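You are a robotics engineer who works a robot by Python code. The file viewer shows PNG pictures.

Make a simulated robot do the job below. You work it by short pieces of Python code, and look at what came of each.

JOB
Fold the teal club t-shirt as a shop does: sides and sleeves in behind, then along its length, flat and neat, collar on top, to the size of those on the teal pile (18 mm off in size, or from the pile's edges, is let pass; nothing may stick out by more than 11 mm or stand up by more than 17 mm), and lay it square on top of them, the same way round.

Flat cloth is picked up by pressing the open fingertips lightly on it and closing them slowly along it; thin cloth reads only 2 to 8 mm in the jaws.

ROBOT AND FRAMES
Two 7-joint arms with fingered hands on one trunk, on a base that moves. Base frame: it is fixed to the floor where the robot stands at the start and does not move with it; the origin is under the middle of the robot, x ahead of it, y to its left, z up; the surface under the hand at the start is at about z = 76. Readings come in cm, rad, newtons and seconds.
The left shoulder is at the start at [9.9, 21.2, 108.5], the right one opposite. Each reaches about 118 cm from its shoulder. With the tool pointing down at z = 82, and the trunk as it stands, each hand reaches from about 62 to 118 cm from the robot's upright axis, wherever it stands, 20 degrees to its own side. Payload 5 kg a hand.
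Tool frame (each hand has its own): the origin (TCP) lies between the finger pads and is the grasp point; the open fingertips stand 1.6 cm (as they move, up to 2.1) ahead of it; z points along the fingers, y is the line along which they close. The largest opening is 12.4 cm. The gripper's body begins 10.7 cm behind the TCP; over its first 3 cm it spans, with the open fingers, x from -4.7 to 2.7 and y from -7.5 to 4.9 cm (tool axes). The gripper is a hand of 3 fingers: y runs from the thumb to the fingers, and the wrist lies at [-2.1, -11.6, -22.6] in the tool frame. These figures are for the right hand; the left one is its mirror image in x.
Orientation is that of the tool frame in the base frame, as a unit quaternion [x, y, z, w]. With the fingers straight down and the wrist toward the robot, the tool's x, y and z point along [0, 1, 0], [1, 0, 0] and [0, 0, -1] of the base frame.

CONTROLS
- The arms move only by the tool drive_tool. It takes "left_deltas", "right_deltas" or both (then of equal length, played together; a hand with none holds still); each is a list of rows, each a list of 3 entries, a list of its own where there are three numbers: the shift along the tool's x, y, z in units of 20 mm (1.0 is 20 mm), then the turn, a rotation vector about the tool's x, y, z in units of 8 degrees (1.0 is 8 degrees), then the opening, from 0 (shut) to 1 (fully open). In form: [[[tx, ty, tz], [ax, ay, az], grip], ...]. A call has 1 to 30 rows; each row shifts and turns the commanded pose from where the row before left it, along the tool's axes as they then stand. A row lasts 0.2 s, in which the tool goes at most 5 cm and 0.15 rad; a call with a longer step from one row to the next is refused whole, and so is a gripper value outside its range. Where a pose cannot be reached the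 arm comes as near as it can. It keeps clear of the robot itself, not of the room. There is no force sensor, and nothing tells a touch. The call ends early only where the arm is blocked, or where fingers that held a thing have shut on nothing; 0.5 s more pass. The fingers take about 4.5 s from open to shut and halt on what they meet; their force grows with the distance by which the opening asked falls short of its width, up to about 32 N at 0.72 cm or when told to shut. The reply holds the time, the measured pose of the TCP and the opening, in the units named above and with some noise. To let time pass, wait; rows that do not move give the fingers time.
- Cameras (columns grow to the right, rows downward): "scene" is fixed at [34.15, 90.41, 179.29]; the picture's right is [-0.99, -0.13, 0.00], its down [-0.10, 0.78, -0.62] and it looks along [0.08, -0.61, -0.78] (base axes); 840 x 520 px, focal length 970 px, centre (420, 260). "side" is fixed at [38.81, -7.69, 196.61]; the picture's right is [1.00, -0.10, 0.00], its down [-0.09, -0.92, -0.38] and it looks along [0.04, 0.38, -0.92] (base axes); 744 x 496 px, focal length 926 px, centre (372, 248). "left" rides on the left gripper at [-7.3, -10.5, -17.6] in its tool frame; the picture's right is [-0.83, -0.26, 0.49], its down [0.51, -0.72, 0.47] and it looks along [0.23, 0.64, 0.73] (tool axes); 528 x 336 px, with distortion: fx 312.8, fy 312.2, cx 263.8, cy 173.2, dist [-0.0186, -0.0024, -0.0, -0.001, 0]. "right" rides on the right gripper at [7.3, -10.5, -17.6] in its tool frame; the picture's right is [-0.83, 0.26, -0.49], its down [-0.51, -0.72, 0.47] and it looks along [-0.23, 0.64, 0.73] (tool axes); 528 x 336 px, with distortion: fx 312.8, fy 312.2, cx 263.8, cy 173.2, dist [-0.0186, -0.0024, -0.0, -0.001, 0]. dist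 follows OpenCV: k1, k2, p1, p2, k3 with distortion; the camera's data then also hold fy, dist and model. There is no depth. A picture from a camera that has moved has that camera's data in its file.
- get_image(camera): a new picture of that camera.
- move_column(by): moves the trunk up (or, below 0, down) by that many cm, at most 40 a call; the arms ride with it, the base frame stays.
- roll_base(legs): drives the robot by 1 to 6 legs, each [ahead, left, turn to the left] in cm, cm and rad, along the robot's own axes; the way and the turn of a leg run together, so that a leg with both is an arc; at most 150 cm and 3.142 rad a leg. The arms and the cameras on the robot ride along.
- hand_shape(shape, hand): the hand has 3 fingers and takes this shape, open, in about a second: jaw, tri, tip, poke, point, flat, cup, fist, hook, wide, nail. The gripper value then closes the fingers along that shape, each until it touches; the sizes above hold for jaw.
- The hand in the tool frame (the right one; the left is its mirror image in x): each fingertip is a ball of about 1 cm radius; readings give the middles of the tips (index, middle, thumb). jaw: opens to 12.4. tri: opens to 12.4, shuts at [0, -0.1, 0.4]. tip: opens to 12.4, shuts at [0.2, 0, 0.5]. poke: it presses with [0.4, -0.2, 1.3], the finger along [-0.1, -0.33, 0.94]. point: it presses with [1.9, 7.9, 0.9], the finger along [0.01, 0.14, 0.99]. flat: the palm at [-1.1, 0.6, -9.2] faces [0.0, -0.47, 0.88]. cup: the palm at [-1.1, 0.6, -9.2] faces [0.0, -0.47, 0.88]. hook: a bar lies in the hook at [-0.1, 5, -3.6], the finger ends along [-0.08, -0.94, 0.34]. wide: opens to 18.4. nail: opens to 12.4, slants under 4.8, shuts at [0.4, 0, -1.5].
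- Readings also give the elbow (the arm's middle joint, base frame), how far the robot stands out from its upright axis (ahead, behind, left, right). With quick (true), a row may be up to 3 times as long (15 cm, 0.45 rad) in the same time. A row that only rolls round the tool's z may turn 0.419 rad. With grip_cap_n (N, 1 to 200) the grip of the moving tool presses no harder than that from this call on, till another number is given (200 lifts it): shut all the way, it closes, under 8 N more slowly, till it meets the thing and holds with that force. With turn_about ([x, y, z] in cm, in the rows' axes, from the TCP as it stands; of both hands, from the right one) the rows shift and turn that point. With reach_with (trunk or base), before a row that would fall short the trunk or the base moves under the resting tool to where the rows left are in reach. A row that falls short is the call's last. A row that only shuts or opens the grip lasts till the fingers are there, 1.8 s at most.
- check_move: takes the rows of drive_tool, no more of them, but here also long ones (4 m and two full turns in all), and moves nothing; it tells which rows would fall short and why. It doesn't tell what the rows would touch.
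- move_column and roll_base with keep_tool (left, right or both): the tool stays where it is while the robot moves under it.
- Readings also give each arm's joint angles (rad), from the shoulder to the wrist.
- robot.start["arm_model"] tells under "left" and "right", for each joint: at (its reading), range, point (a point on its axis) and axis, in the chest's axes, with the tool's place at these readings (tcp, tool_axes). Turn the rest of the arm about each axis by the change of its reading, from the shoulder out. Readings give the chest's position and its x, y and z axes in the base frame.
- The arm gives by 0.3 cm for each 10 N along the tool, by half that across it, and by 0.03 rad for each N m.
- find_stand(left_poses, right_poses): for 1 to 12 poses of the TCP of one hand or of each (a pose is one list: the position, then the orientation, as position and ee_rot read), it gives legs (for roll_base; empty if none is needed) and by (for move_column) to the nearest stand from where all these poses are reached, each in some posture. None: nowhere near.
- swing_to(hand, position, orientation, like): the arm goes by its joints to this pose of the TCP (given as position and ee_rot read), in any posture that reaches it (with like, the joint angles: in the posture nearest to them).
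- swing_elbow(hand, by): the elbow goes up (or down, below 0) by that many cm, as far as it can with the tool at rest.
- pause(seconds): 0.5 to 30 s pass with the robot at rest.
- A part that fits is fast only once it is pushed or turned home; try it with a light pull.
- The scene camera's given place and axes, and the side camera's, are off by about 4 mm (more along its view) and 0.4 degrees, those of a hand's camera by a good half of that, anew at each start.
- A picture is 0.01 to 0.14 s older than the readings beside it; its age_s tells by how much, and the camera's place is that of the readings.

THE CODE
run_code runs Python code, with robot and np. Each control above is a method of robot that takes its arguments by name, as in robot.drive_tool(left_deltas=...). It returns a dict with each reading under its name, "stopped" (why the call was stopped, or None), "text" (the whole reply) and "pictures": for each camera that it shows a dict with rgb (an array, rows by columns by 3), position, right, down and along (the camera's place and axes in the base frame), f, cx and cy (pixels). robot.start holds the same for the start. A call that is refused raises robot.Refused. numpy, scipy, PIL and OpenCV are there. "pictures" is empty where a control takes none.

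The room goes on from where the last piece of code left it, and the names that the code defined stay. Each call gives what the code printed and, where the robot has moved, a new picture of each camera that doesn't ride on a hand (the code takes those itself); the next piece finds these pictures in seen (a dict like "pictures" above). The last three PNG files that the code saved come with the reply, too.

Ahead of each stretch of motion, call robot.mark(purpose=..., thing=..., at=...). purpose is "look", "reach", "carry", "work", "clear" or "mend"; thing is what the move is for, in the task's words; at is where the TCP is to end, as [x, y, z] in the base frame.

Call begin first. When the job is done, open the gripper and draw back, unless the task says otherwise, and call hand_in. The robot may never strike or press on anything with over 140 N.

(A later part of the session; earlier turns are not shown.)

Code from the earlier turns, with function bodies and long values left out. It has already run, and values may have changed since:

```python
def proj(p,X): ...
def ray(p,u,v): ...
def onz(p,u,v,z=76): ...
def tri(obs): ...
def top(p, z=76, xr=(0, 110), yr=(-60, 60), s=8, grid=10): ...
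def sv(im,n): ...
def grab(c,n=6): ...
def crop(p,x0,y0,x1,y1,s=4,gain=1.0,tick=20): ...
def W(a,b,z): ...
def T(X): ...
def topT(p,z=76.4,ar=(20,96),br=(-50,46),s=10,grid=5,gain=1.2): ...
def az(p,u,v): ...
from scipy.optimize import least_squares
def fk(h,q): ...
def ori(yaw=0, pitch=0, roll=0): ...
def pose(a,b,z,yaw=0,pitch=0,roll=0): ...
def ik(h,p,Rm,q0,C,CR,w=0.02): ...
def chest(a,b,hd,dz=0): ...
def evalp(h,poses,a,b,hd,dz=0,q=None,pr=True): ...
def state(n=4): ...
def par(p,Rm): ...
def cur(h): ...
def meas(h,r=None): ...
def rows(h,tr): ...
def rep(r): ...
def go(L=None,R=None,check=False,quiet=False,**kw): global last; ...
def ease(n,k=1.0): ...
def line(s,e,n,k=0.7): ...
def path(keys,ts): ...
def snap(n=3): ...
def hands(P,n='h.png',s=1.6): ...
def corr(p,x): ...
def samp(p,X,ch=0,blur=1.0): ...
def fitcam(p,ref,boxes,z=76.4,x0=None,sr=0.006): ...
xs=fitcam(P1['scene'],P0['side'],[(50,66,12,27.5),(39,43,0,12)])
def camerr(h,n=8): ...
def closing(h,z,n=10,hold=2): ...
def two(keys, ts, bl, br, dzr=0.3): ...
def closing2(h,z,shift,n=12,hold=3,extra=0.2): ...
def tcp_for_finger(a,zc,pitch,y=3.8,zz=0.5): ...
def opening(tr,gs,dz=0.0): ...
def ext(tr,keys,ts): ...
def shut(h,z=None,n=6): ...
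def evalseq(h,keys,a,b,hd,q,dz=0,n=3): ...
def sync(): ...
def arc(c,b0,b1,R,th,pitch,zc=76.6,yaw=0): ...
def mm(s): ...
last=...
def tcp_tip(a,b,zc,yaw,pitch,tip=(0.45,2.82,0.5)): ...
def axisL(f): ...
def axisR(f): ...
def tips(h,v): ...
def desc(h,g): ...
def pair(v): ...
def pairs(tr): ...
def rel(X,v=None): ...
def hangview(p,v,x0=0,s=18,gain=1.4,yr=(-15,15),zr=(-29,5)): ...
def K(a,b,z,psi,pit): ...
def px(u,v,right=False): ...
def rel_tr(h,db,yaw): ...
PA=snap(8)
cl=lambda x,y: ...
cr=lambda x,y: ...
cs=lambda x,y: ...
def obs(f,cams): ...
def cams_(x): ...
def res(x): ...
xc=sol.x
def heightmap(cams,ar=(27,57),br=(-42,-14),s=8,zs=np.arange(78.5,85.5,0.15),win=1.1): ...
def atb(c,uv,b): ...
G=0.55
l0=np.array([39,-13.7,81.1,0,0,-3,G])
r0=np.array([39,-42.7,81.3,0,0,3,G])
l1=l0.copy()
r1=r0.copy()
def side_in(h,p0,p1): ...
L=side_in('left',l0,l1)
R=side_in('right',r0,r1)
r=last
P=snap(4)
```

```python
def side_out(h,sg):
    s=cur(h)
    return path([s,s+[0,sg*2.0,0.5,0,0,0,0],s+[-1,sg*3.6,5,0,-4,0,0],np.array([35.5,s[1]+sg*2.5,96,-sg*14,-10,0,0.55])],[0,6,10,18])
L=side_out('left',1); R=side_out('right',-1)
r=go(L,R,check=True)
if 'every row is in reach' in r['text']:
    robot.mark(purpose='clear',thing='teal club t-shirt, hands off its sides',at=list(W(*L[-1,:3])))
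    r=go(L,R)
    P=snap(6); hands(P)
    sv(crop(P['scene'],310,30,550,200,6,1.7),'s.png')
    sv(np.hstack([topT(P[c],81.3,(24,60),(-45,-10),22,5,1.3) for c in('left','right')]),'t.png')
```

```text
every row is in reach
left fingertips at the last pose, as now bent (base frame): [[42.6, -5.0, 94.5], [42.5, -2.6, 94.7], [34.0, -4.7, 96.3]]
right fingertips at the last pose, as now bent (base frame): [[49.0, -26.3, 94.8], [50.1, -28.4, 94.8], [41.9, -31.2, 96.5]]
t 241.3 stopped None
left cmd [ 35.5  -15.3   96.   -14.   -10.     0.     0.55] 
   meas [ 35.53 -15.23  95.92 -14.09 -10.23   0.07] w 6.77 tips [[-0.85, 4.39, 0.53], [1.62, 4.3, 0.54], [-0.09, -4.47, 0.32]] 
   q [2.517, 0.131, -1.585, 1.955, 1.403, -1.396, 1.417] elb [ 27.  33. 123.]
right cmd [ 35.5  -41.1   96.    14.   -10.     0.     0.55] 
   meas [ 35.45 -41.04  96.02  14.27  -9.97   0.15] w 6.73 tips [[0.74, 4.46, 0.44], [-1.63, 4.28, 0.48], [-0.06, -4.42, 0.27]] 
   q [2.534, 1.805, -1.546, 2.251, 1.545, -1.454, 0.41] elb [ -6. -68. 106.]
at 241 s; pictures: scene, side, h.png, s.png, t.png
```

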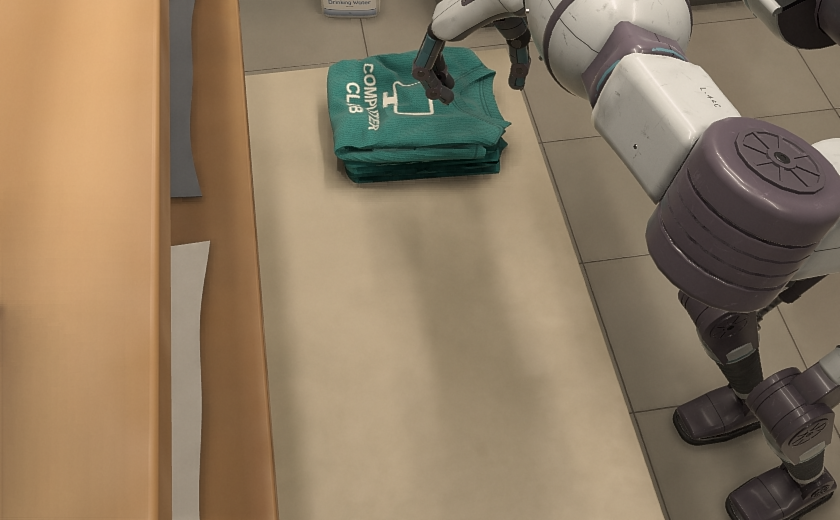

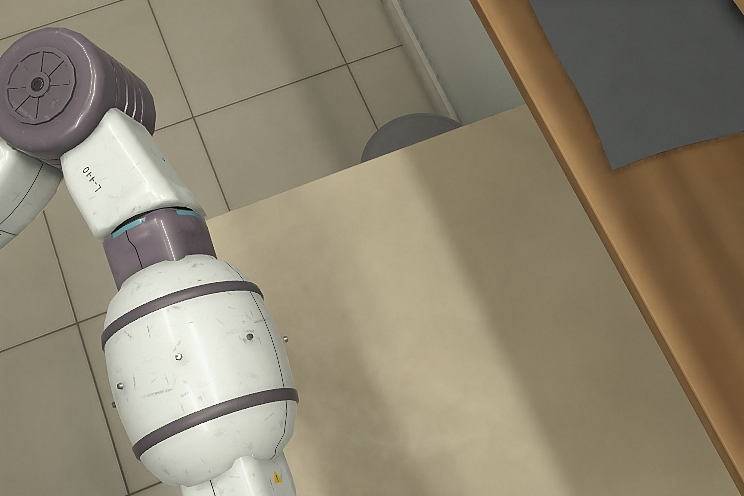

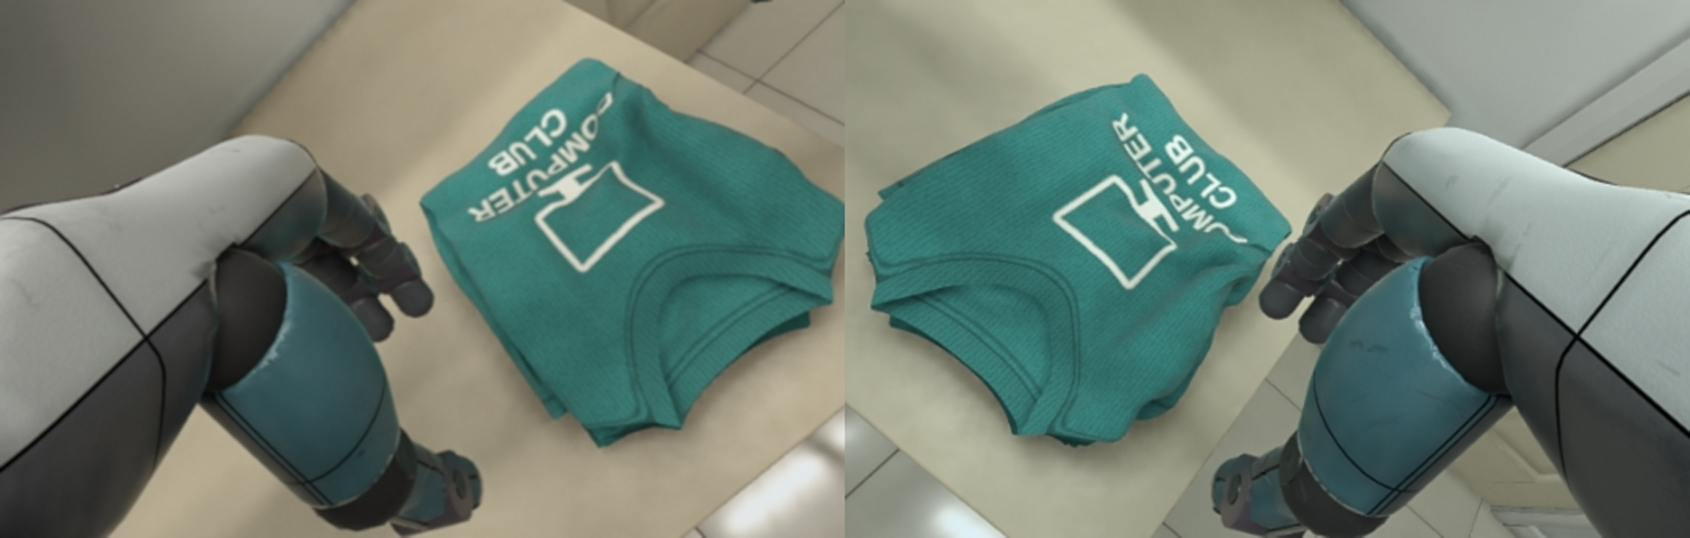

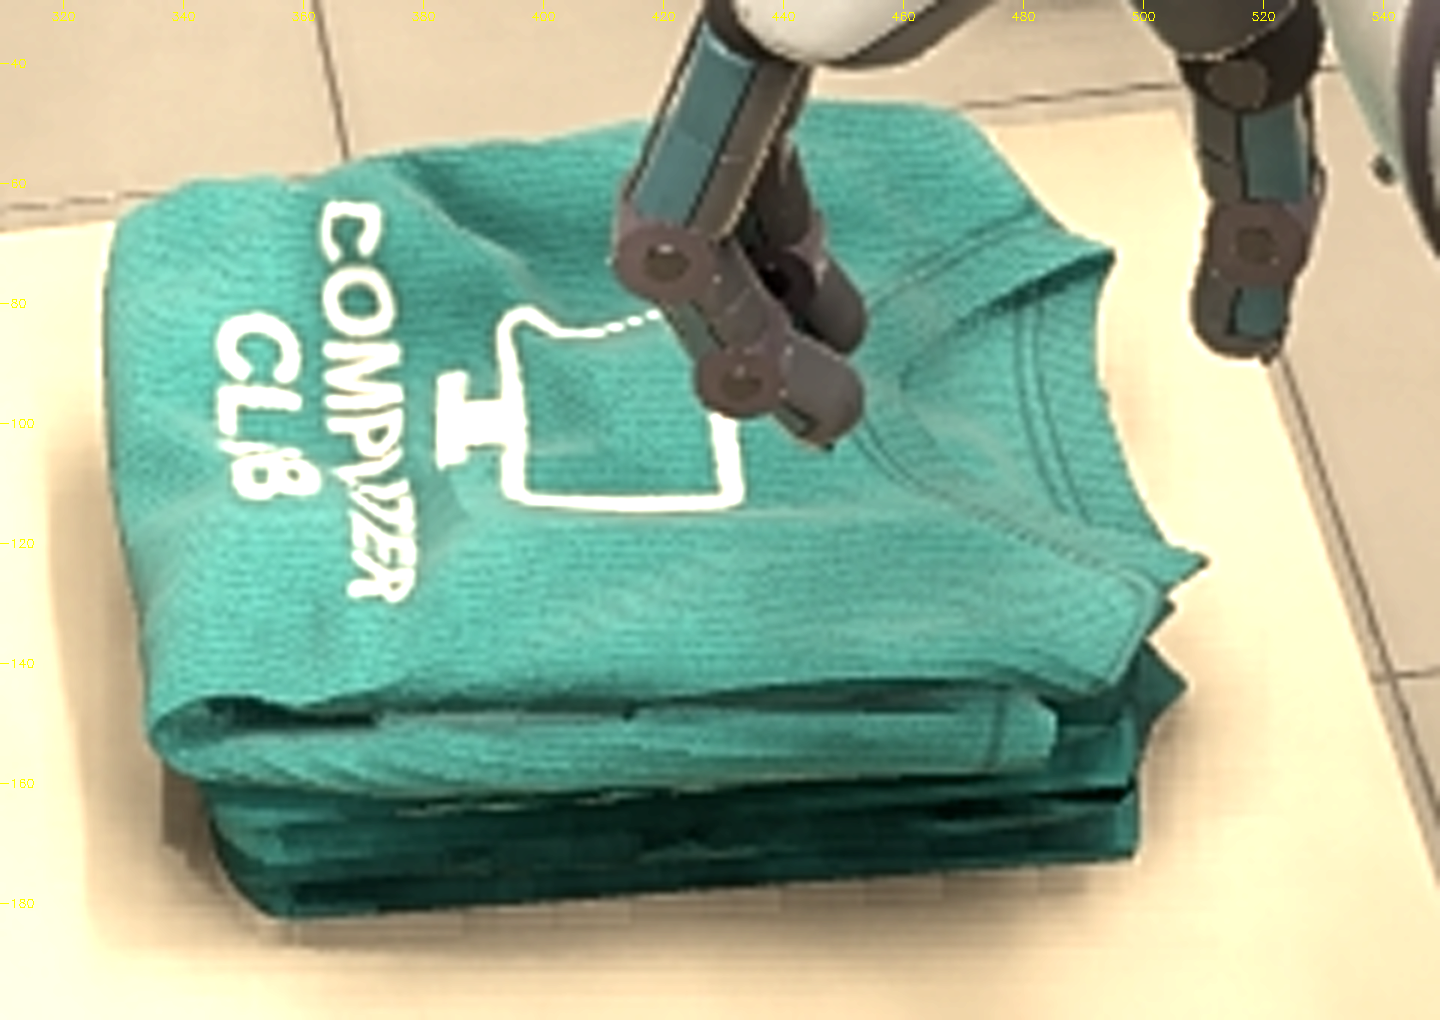

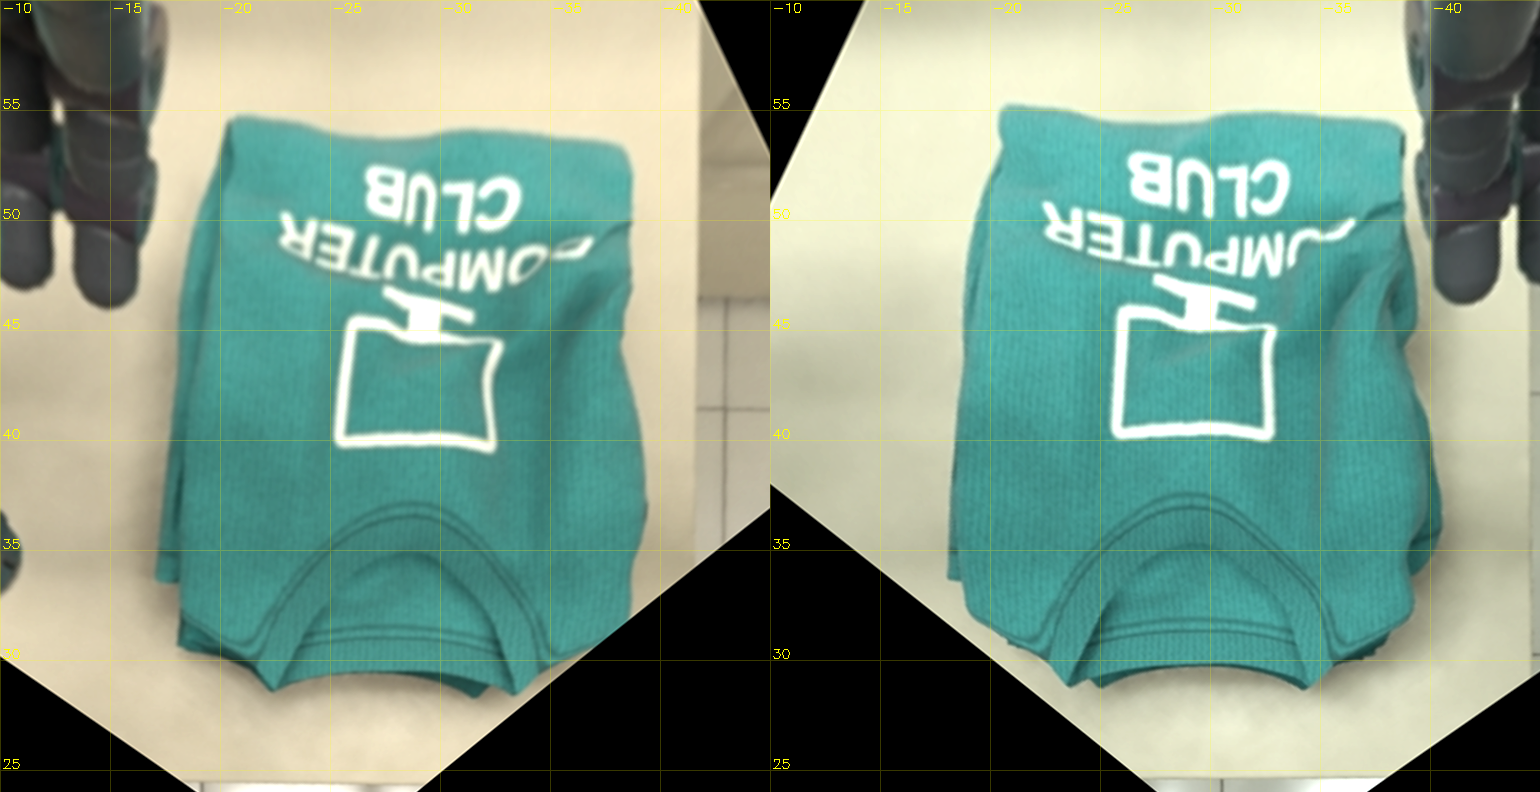

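```python
PB=snap(8); S=corr(PB['scene'],xs)
# earlier picture of the bare pile, if still stored
names=[k for k,v in globals().items() if isinstance(v,dict) and 'scene' in v and isinstance(v['scene'],dict)]
print(names)
sv(np.vstack([crop(PA['scene'],325,115,525,195,8,2.6),crop(PB['scene'],325,115,525,195,8,2.6)]),'s.png')
sv(crop(PB['left'],250,25,528,290,5,1.5),'l.png')
sv(crop(PB['right'],5,35,290,290,5,1.5),'r.png')
```

```text
['seen', 'P', 'P0', 'P1', 'P2', 'P3', 'P4', 'P5', 'P6', 'P7', 'P8', 'P9', 'P10', 'P11', 'P12', 'P13', 'Pn', 'P14', 'P15', 'P16', 'P17', 'P18', 'P19', 'P20', 'P21', 'P22', 'P23', 'P24', 'P25', 'P26', 'P27', 'P28', 'P29', 'P30', 'P31', 'P32', 'P33', 'P34', 'P35', 'P36', 'P37', 'P38', 'P39', 'P40', 'P41', 'P42', 'PA', 'PB']
at 241 s; pictures: s.png, l.png, r.png
```

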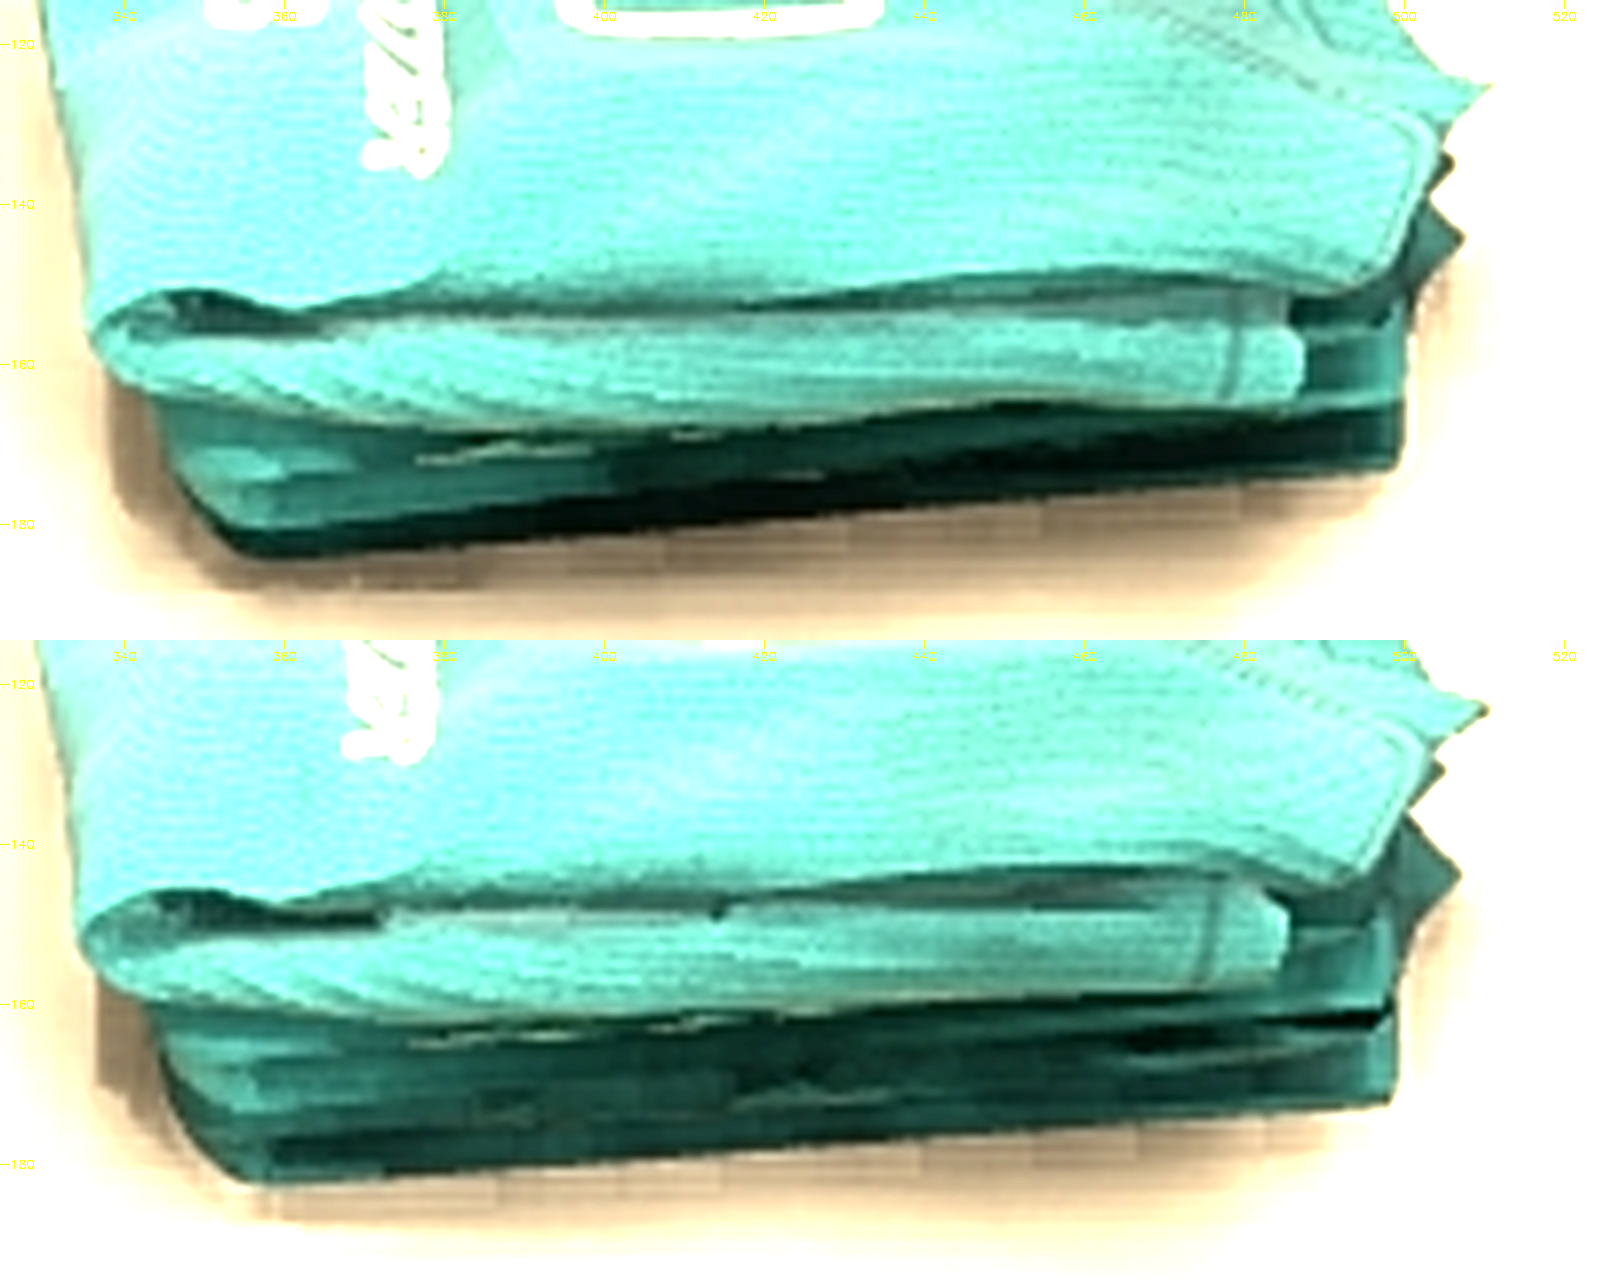

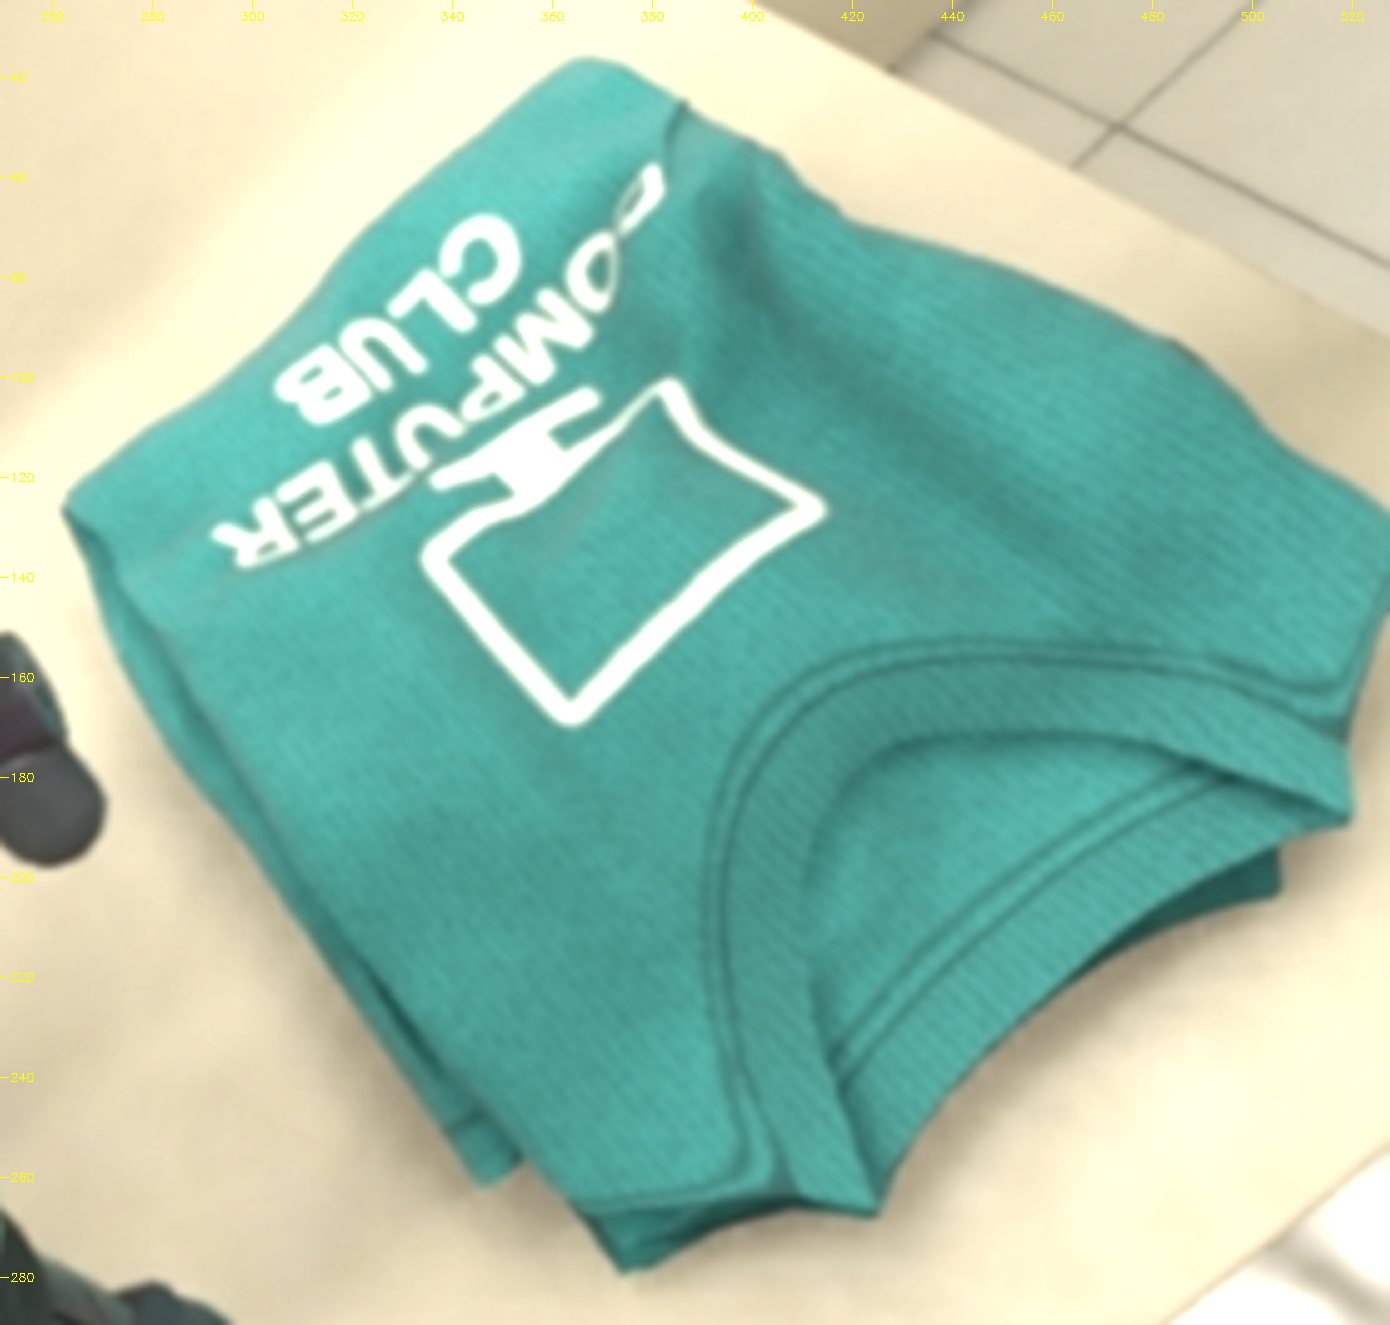

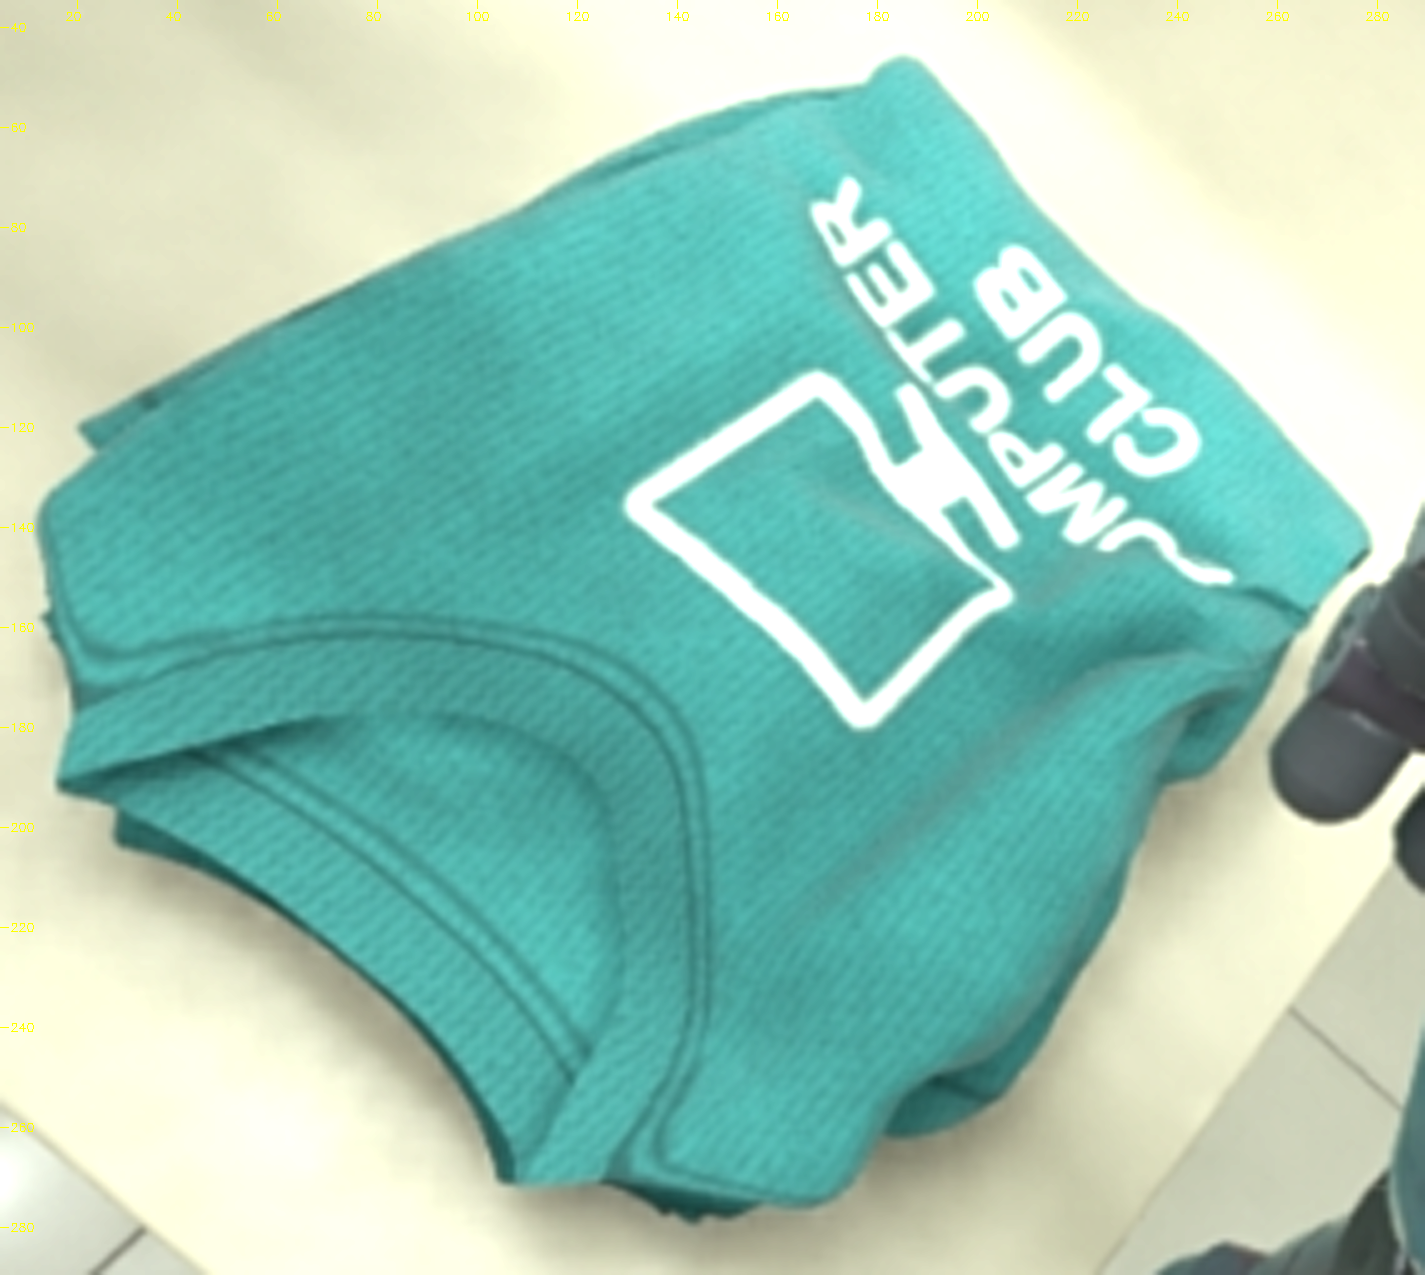

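```python
cl=lambda x,y:(250+x/5-.5,25+y/5-.5); cr=lambda x,y:(5+x/5-.5,35+y/5-.5); cs=lambda x,y:(310+x/6-.5,30+y/6-.5)
F={'monNL':((570,713),(637,503),(733,498)),'monNR':((813,510),(862,716),None),'monFL':((432,557),(816,384),(513,491)),'monFR':((669,388),(1003,596),(518,318)),
'colL':((880,1216),(57,788),(1208,562)),'colR':((1352,820),(517,1184),(1114,255)),'hemL':((484,1189),(79,426),(1052,738)),
'stL':((438,481),(905,392),(448,460)),'stR':((592,397),(1008,538),(453,377)),'R':((243,560),(817,210),(390,597))}
X2={'farL':((64,510),(905,58),(150,730)),'farR':((588,58),(1368,540),(120,215)),'shL':((575,1205),(42,510),(1110,685)),'C':((655,172),(1228,577),(355,208)),'CLUB_C':((492,222),(1192,442),(255,320)),'crease':((685,102),(1310,612),(290,178)),'pileTipR':((1280,892),(505,1180),None)}
def cams_(x): return corr(PB['left'],np.r_[x[0:3],x[3:6]]),corr(PB['right'],np.r_[x[6:9],x[9:12]]),S
sol=least_squares(res,xc); xb=sol.x; print(xb.round(4)); cams=cams_(xb); camsB=cams
for n,f in {**F,**X2}.items():
    X,e=tri(obs(f,cams)); print(n,T(X).round(2),np.abs(e).max())
def showH(cams,th=0.5):
    Hm,Cf=heightmap(cams)
    print('     '+' '.join('%5d'%b for b in range(-18,-42,-2)))
    for a in range(55,28,-1):
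        print('%4d '%a+' '.join(('%5.1f'%Hm[int((57-a)*8),int((-14-b)*8)] if Cf[int((57-a)*8),int((-14-b)*8)]>th else '    .') for b in range(-18,-42,-2)))
showH(cams[:2])
for uv,b in(((342,59.5),-38),((378,55),-37.5),((400,53.5),-37),((446,46.5),-38),((465,47),-38)): print(uv,atb(S,uv,b))
sv(np.hstack([topT(c,81.0,(24,60),(-45,-10),22,5,1.3) for c in cams[:2]]),'t.png')
```

```text
[ 0.1366 -0.2932  0.2485 -0.0034 -0.0057  0.0114  0.0616 -0.0291  0.1479  0.0074  0.0058 -0.0094]
monNL [ 40.27 -25.73  81.83] 0.5
monNR [ 40.03 -32.48  81.95] 0.2
monFL [ 45.43 -26.23  82.23] 0.7
monFR [ 44.54 -32.73  82.06] 0.6
colL [ 28.91 -22.93  80.57] 0.2
colR [ 28.87 -34.21  80.64] 0.6
hemL [ 33.98 -17.41  80.85] 0.6
stL [ 46.88 -27.66  82.2 ] 0.3
stR [ 46.29 -31.76  81.21] 0.5
R [ 48.91 -22.97  82.41] 0.6
farL [ 55.02 -20.53  81.39] 0.4
farR [ 53.8  -38.63  81.56] 1.0
shL [ 32.38 -18.63  81.18] 1.1
C [ 48.31 -36.21  83.35] 2.0
CLUB_C [ 51.14 -33.29  82.59] 1.4
crease [ 49.69 -38.37  82.68] 1.9
pileTipR [ 28.98 -33.75  76.48] 0.2
       -18   -20   -22   -24   -26   -28   -30   -32   -34   -36   -38   -40
  55     .  80.9  81.1  81.4  82.3  82.4  82.0  82.1  81.8  81.1  81.4     .
  54     .  80.8  80.9  81.8  82.6  82.4  81.8  82.0  82.1  81.7  81.8     .
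  53     .  80.9  81.2  82.3  82.6  82.4  81.7  82.0  82.1  82.1  82.1     .
  52  80.8  81.1     .  82.6  82.6  82.3  81.5  81.8  82.1  82.3     .     .
  51  80.9  81.2  82.3  82.6  82.4  82.0  81.4  81.7  82.1  82.6  82.4     .
  50  80.8  81.2  82.4  82.4  82.0  81.5  81.2  81.4  82.1  82.9  82.4     .
  49  80.8  81.4  82.4  82.4  81.8  81.4  80.9  81.1  81.5  83.2     .     .
  48  80.8  81.5  82.4  82.1  81.7  81.4  81.1  81.1  81.5  83.3     .  85.4
  47  80.6  81.7  82.3  82.0  81.8  81.5  81.2  81.2  81.5  83.3     .  85.4
  46  80.6  81.1  82.3  82.1  82.0  81.7  81.5  81.5  81.8  83.3     .  85.4
  45  80.6  80.8     .  82.1  82.1  81.8  81.5  81.8  82.0     .     .  85.4
  44  80.8  80.8     .  82.0  82.0  82.0  81.7  81.8  81.8     .     .     .
  43  80.8  80.8  81.7  82.0  82.0  82.0  81.7  81.7  81.7     .  81.2  81.1
  42  80.9  80.9  81.7  81.8  81.8  81.8  81.7  81.7  81.7     .  81.2  81.1
  41  80.9  80.9  81.7  81.8  81.8  81.8  81.8  81.7  81.7  81.8  81.1  80.9
  40  80.9  80.9  81.8  81.8  81.8  81.8  82.0  81.8  81.8  82.0  80.9  80.8
  39  81.1  81.1  81.8  81.8  81.8  82.0  82.1  81.8  81.8  82.1  80.8  80.6
  38  81.1  81.1  82.0  82.0  81.8  82.1  82.3  82.0  82.0  82.3  80.6  80.5
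  37  80.9  81.1  82.0  82.0  81.8  82.0  82.1  82.1  82.0     .  80.2  80.0
  36  80.8  80.9  81.8  81.8  81.7  81.7  81.8  82.0  81.8     .     .     .
  35     .     .  81.7  81.8  81.5  81.2  81.1  81.5  81.5     .     .     .
  34     .     .     .  81.5  81.2  81.1  80.8  80.8  81.1     .     .     .
  33     .     .     .  81.1  80.9  80.8  80.5  80.6  80.8     .     .     .
  32     .     .     .  80.9  80.9  79.7  79.9  80.5     .     .     .     .
  31     .  85.4     .  80.8  80.8  78.5  78.5  78.5     .     .  82.6     .
  30     .     .     .     .  80.8  78.5  78.5  78.5     .     .  82.7     .
  29     .     .     .     .  78.5  78.5  78.5  78.5     .     .     .     .
(342, 59.5) [ 51.9 -38.   83. ]
(378, 55) [ 46.5 -37.5  83.6]
(400, 53.5) [ 43.2 -37.   83.8]
(446, 46.5) [ 35.9 -38.   83.4]
(465, 47) [ 33.  -38.   82.9]
at 241 s; pictures: t.png
```

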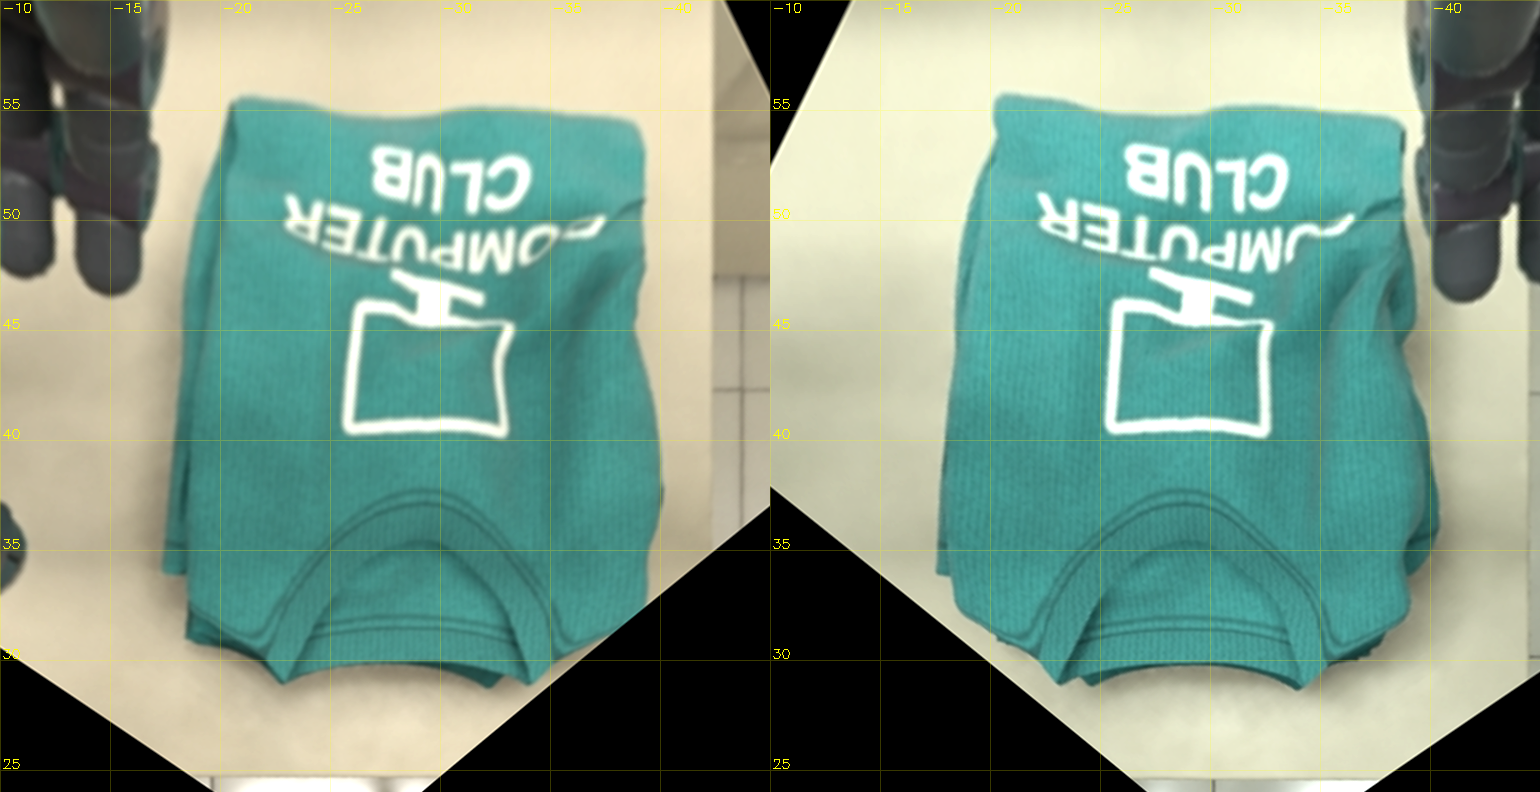

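```python
for n,X,uv in(('thumb',(34.7,-17.5,80.6),(477.8,152)),('middle',(43.4,-15.7,80.5),(417.8,168.7))):
    print(n,proj(S,W(*X)).round(1),uv,T(onz(S,*uv,X[2])).round(2))
def solve_pose(h,th,ix,roll,x0):
    def f(x):
        t=tips(h,[x[0],x[1],x[2],x[3],x[4],roll,x[5]]); return np.r_[t[2]-th,t[0]-ix]
    x=least_squares(f,x0).x; return np.array([x[0],x[1],x[2],x[3],x[4],roll,x[5]])
r1=solve_pose('right',np.array([37.6,-37.8,81.25]),np.array([43.5,-39.95,79.7]),5,[40,-39,81,-20,-12,0.35])
l1=solve_pose('left',np.array([34.9,-17.3,81.2]),np.array([40.0,-17.7,81.2]),-4,[37,-17,81.6,5,0,0.26])
print(r1.round(2),l1.round(2)); print(np.round(tips('right',r1),1),np.round(tips('left',l1),1))
r0=r1+[0,-4.4,0,0,0,0,0]; l0=l1+[0,2.0,0,0,0,0,0]
L=side_in('left',l0,l1); R=side_in('right',r0,r1)
r=go(L,R,check=True)
```

```text
thumb [479.3 153.9] (477.8, 152) [ 34.85 -17.92  80.6 ]
middle [421.  170.6] (417.8, 168.7) [ 43.79 -16.14  80.5 ]
[ 40.46 -39.35  80.91 -27.77 -14.65   5.     0.35] [ 37.44 -17.04  81.67   5.06  -0.67  -4.     0.24]
[[ 43.5 -40.   79.7]
 [ 42.3 -42.1  79.5]
 [ 37.6 -37.8  81.2]] [[ 40.  -17.7  81.2]
 [ 39.8 -15.3  81. ]
 [ 34.9 -17.3  81.2]]
every row is in reach
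left fingertips at the last pose, as now bent (base frame): [[45.2, -4.6, 81.1], [44.2, -2.4, 80.9], [36.6, -7.2, 81.3]]
right fingertips at the last pose, as now bent (base frame): [[54.2, -26.0, 79.4], [53.6, -28.3, 79.2], [45.8, -25.2, 81.8]]
at 241 s; pictures: scene, side
```

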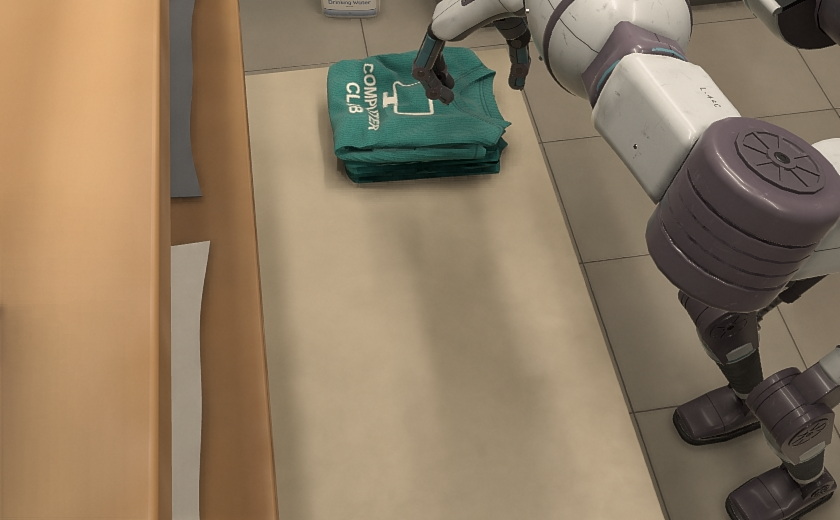

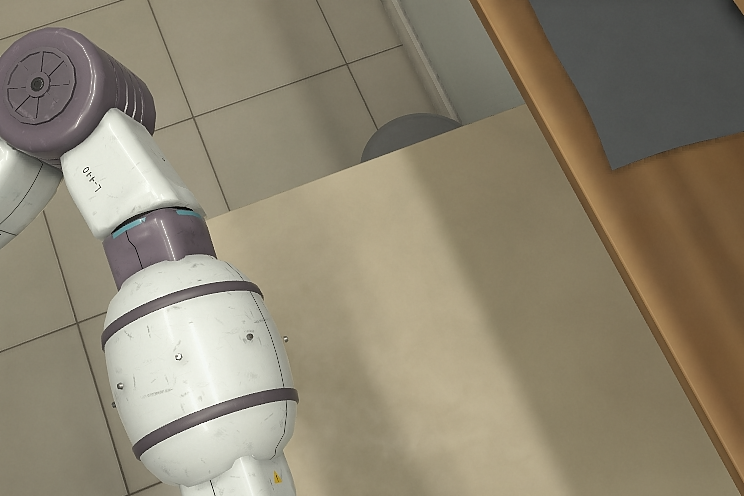

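```python
l1[1]+=0.2; l0=l1+[0,1.9,0,0,0,0,0]
def side_in(h,p0,p1):
    m=p0.copy(); m[2]+=4.5; m[0]-=0.8; m[1]+=np.sign(p0[1]-p1[1])*0.3
    return path([cur(h),m,p0+[0,0,0.15,0,0,0,0],p0*0.75+p1*0.25,p1],[0,9,14,18,28])
L=side_in('left',l0,l1); R=side_in('right',r0,r1)
robot.mark(purpose='mend',thing='teal pile and teal club t-shirt, push them square again',at=list(W(*r1[:3])))
r=go(L,R)
PC=snap(6); hands(PC)
sv(np.vstack([crop(PA['scene'],325,115,525,195,8,2.3),crop(PC['scene'],325,115,525,195,8,2.3)]),'s.png')
sv(np.hstack([topT(PC[c],81.3,(24,60),(-45,-10),22,5,1.3) for c in('left','right')]),'t.png')
```

```text
t 247.4 stopped None
left cmd [ 37.44 -16.84  81.67   5.06  -0.67  -4.     0.24] 
   meas [ 37.54 -16.68  81.57   4.88  -0.76  -3.57] w 2.99 tips [[-0.85, 2.48, 0.5], [1.59, 2.55, 0.53], [0.0, -2.64, 0.28]] 
   q [2.379, 0.028, -1.803, 2.0, 1.011, -1.443, 1.974] elb [ 30.  28. 116.]
right cmd [ 40.46 -39.35  80.91 -27.77 -14.65   5.     0.35] 
   meas [ 40.43 -39.26  80.96 -27.54 -14.6    4.93] w 4.46 tips [[0.88, 3.21, 0.52], [-1.55, 3.21, 0.48], [0.0, -3.31, 0.25]] 
   q [2.353, 1.691, -1.782, 2.239, 1.164, -1.344, 1.321] elb [ -1. -68. 107.]
at 247 s; pictures: scene, side, h.png, s.png, t.png
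```

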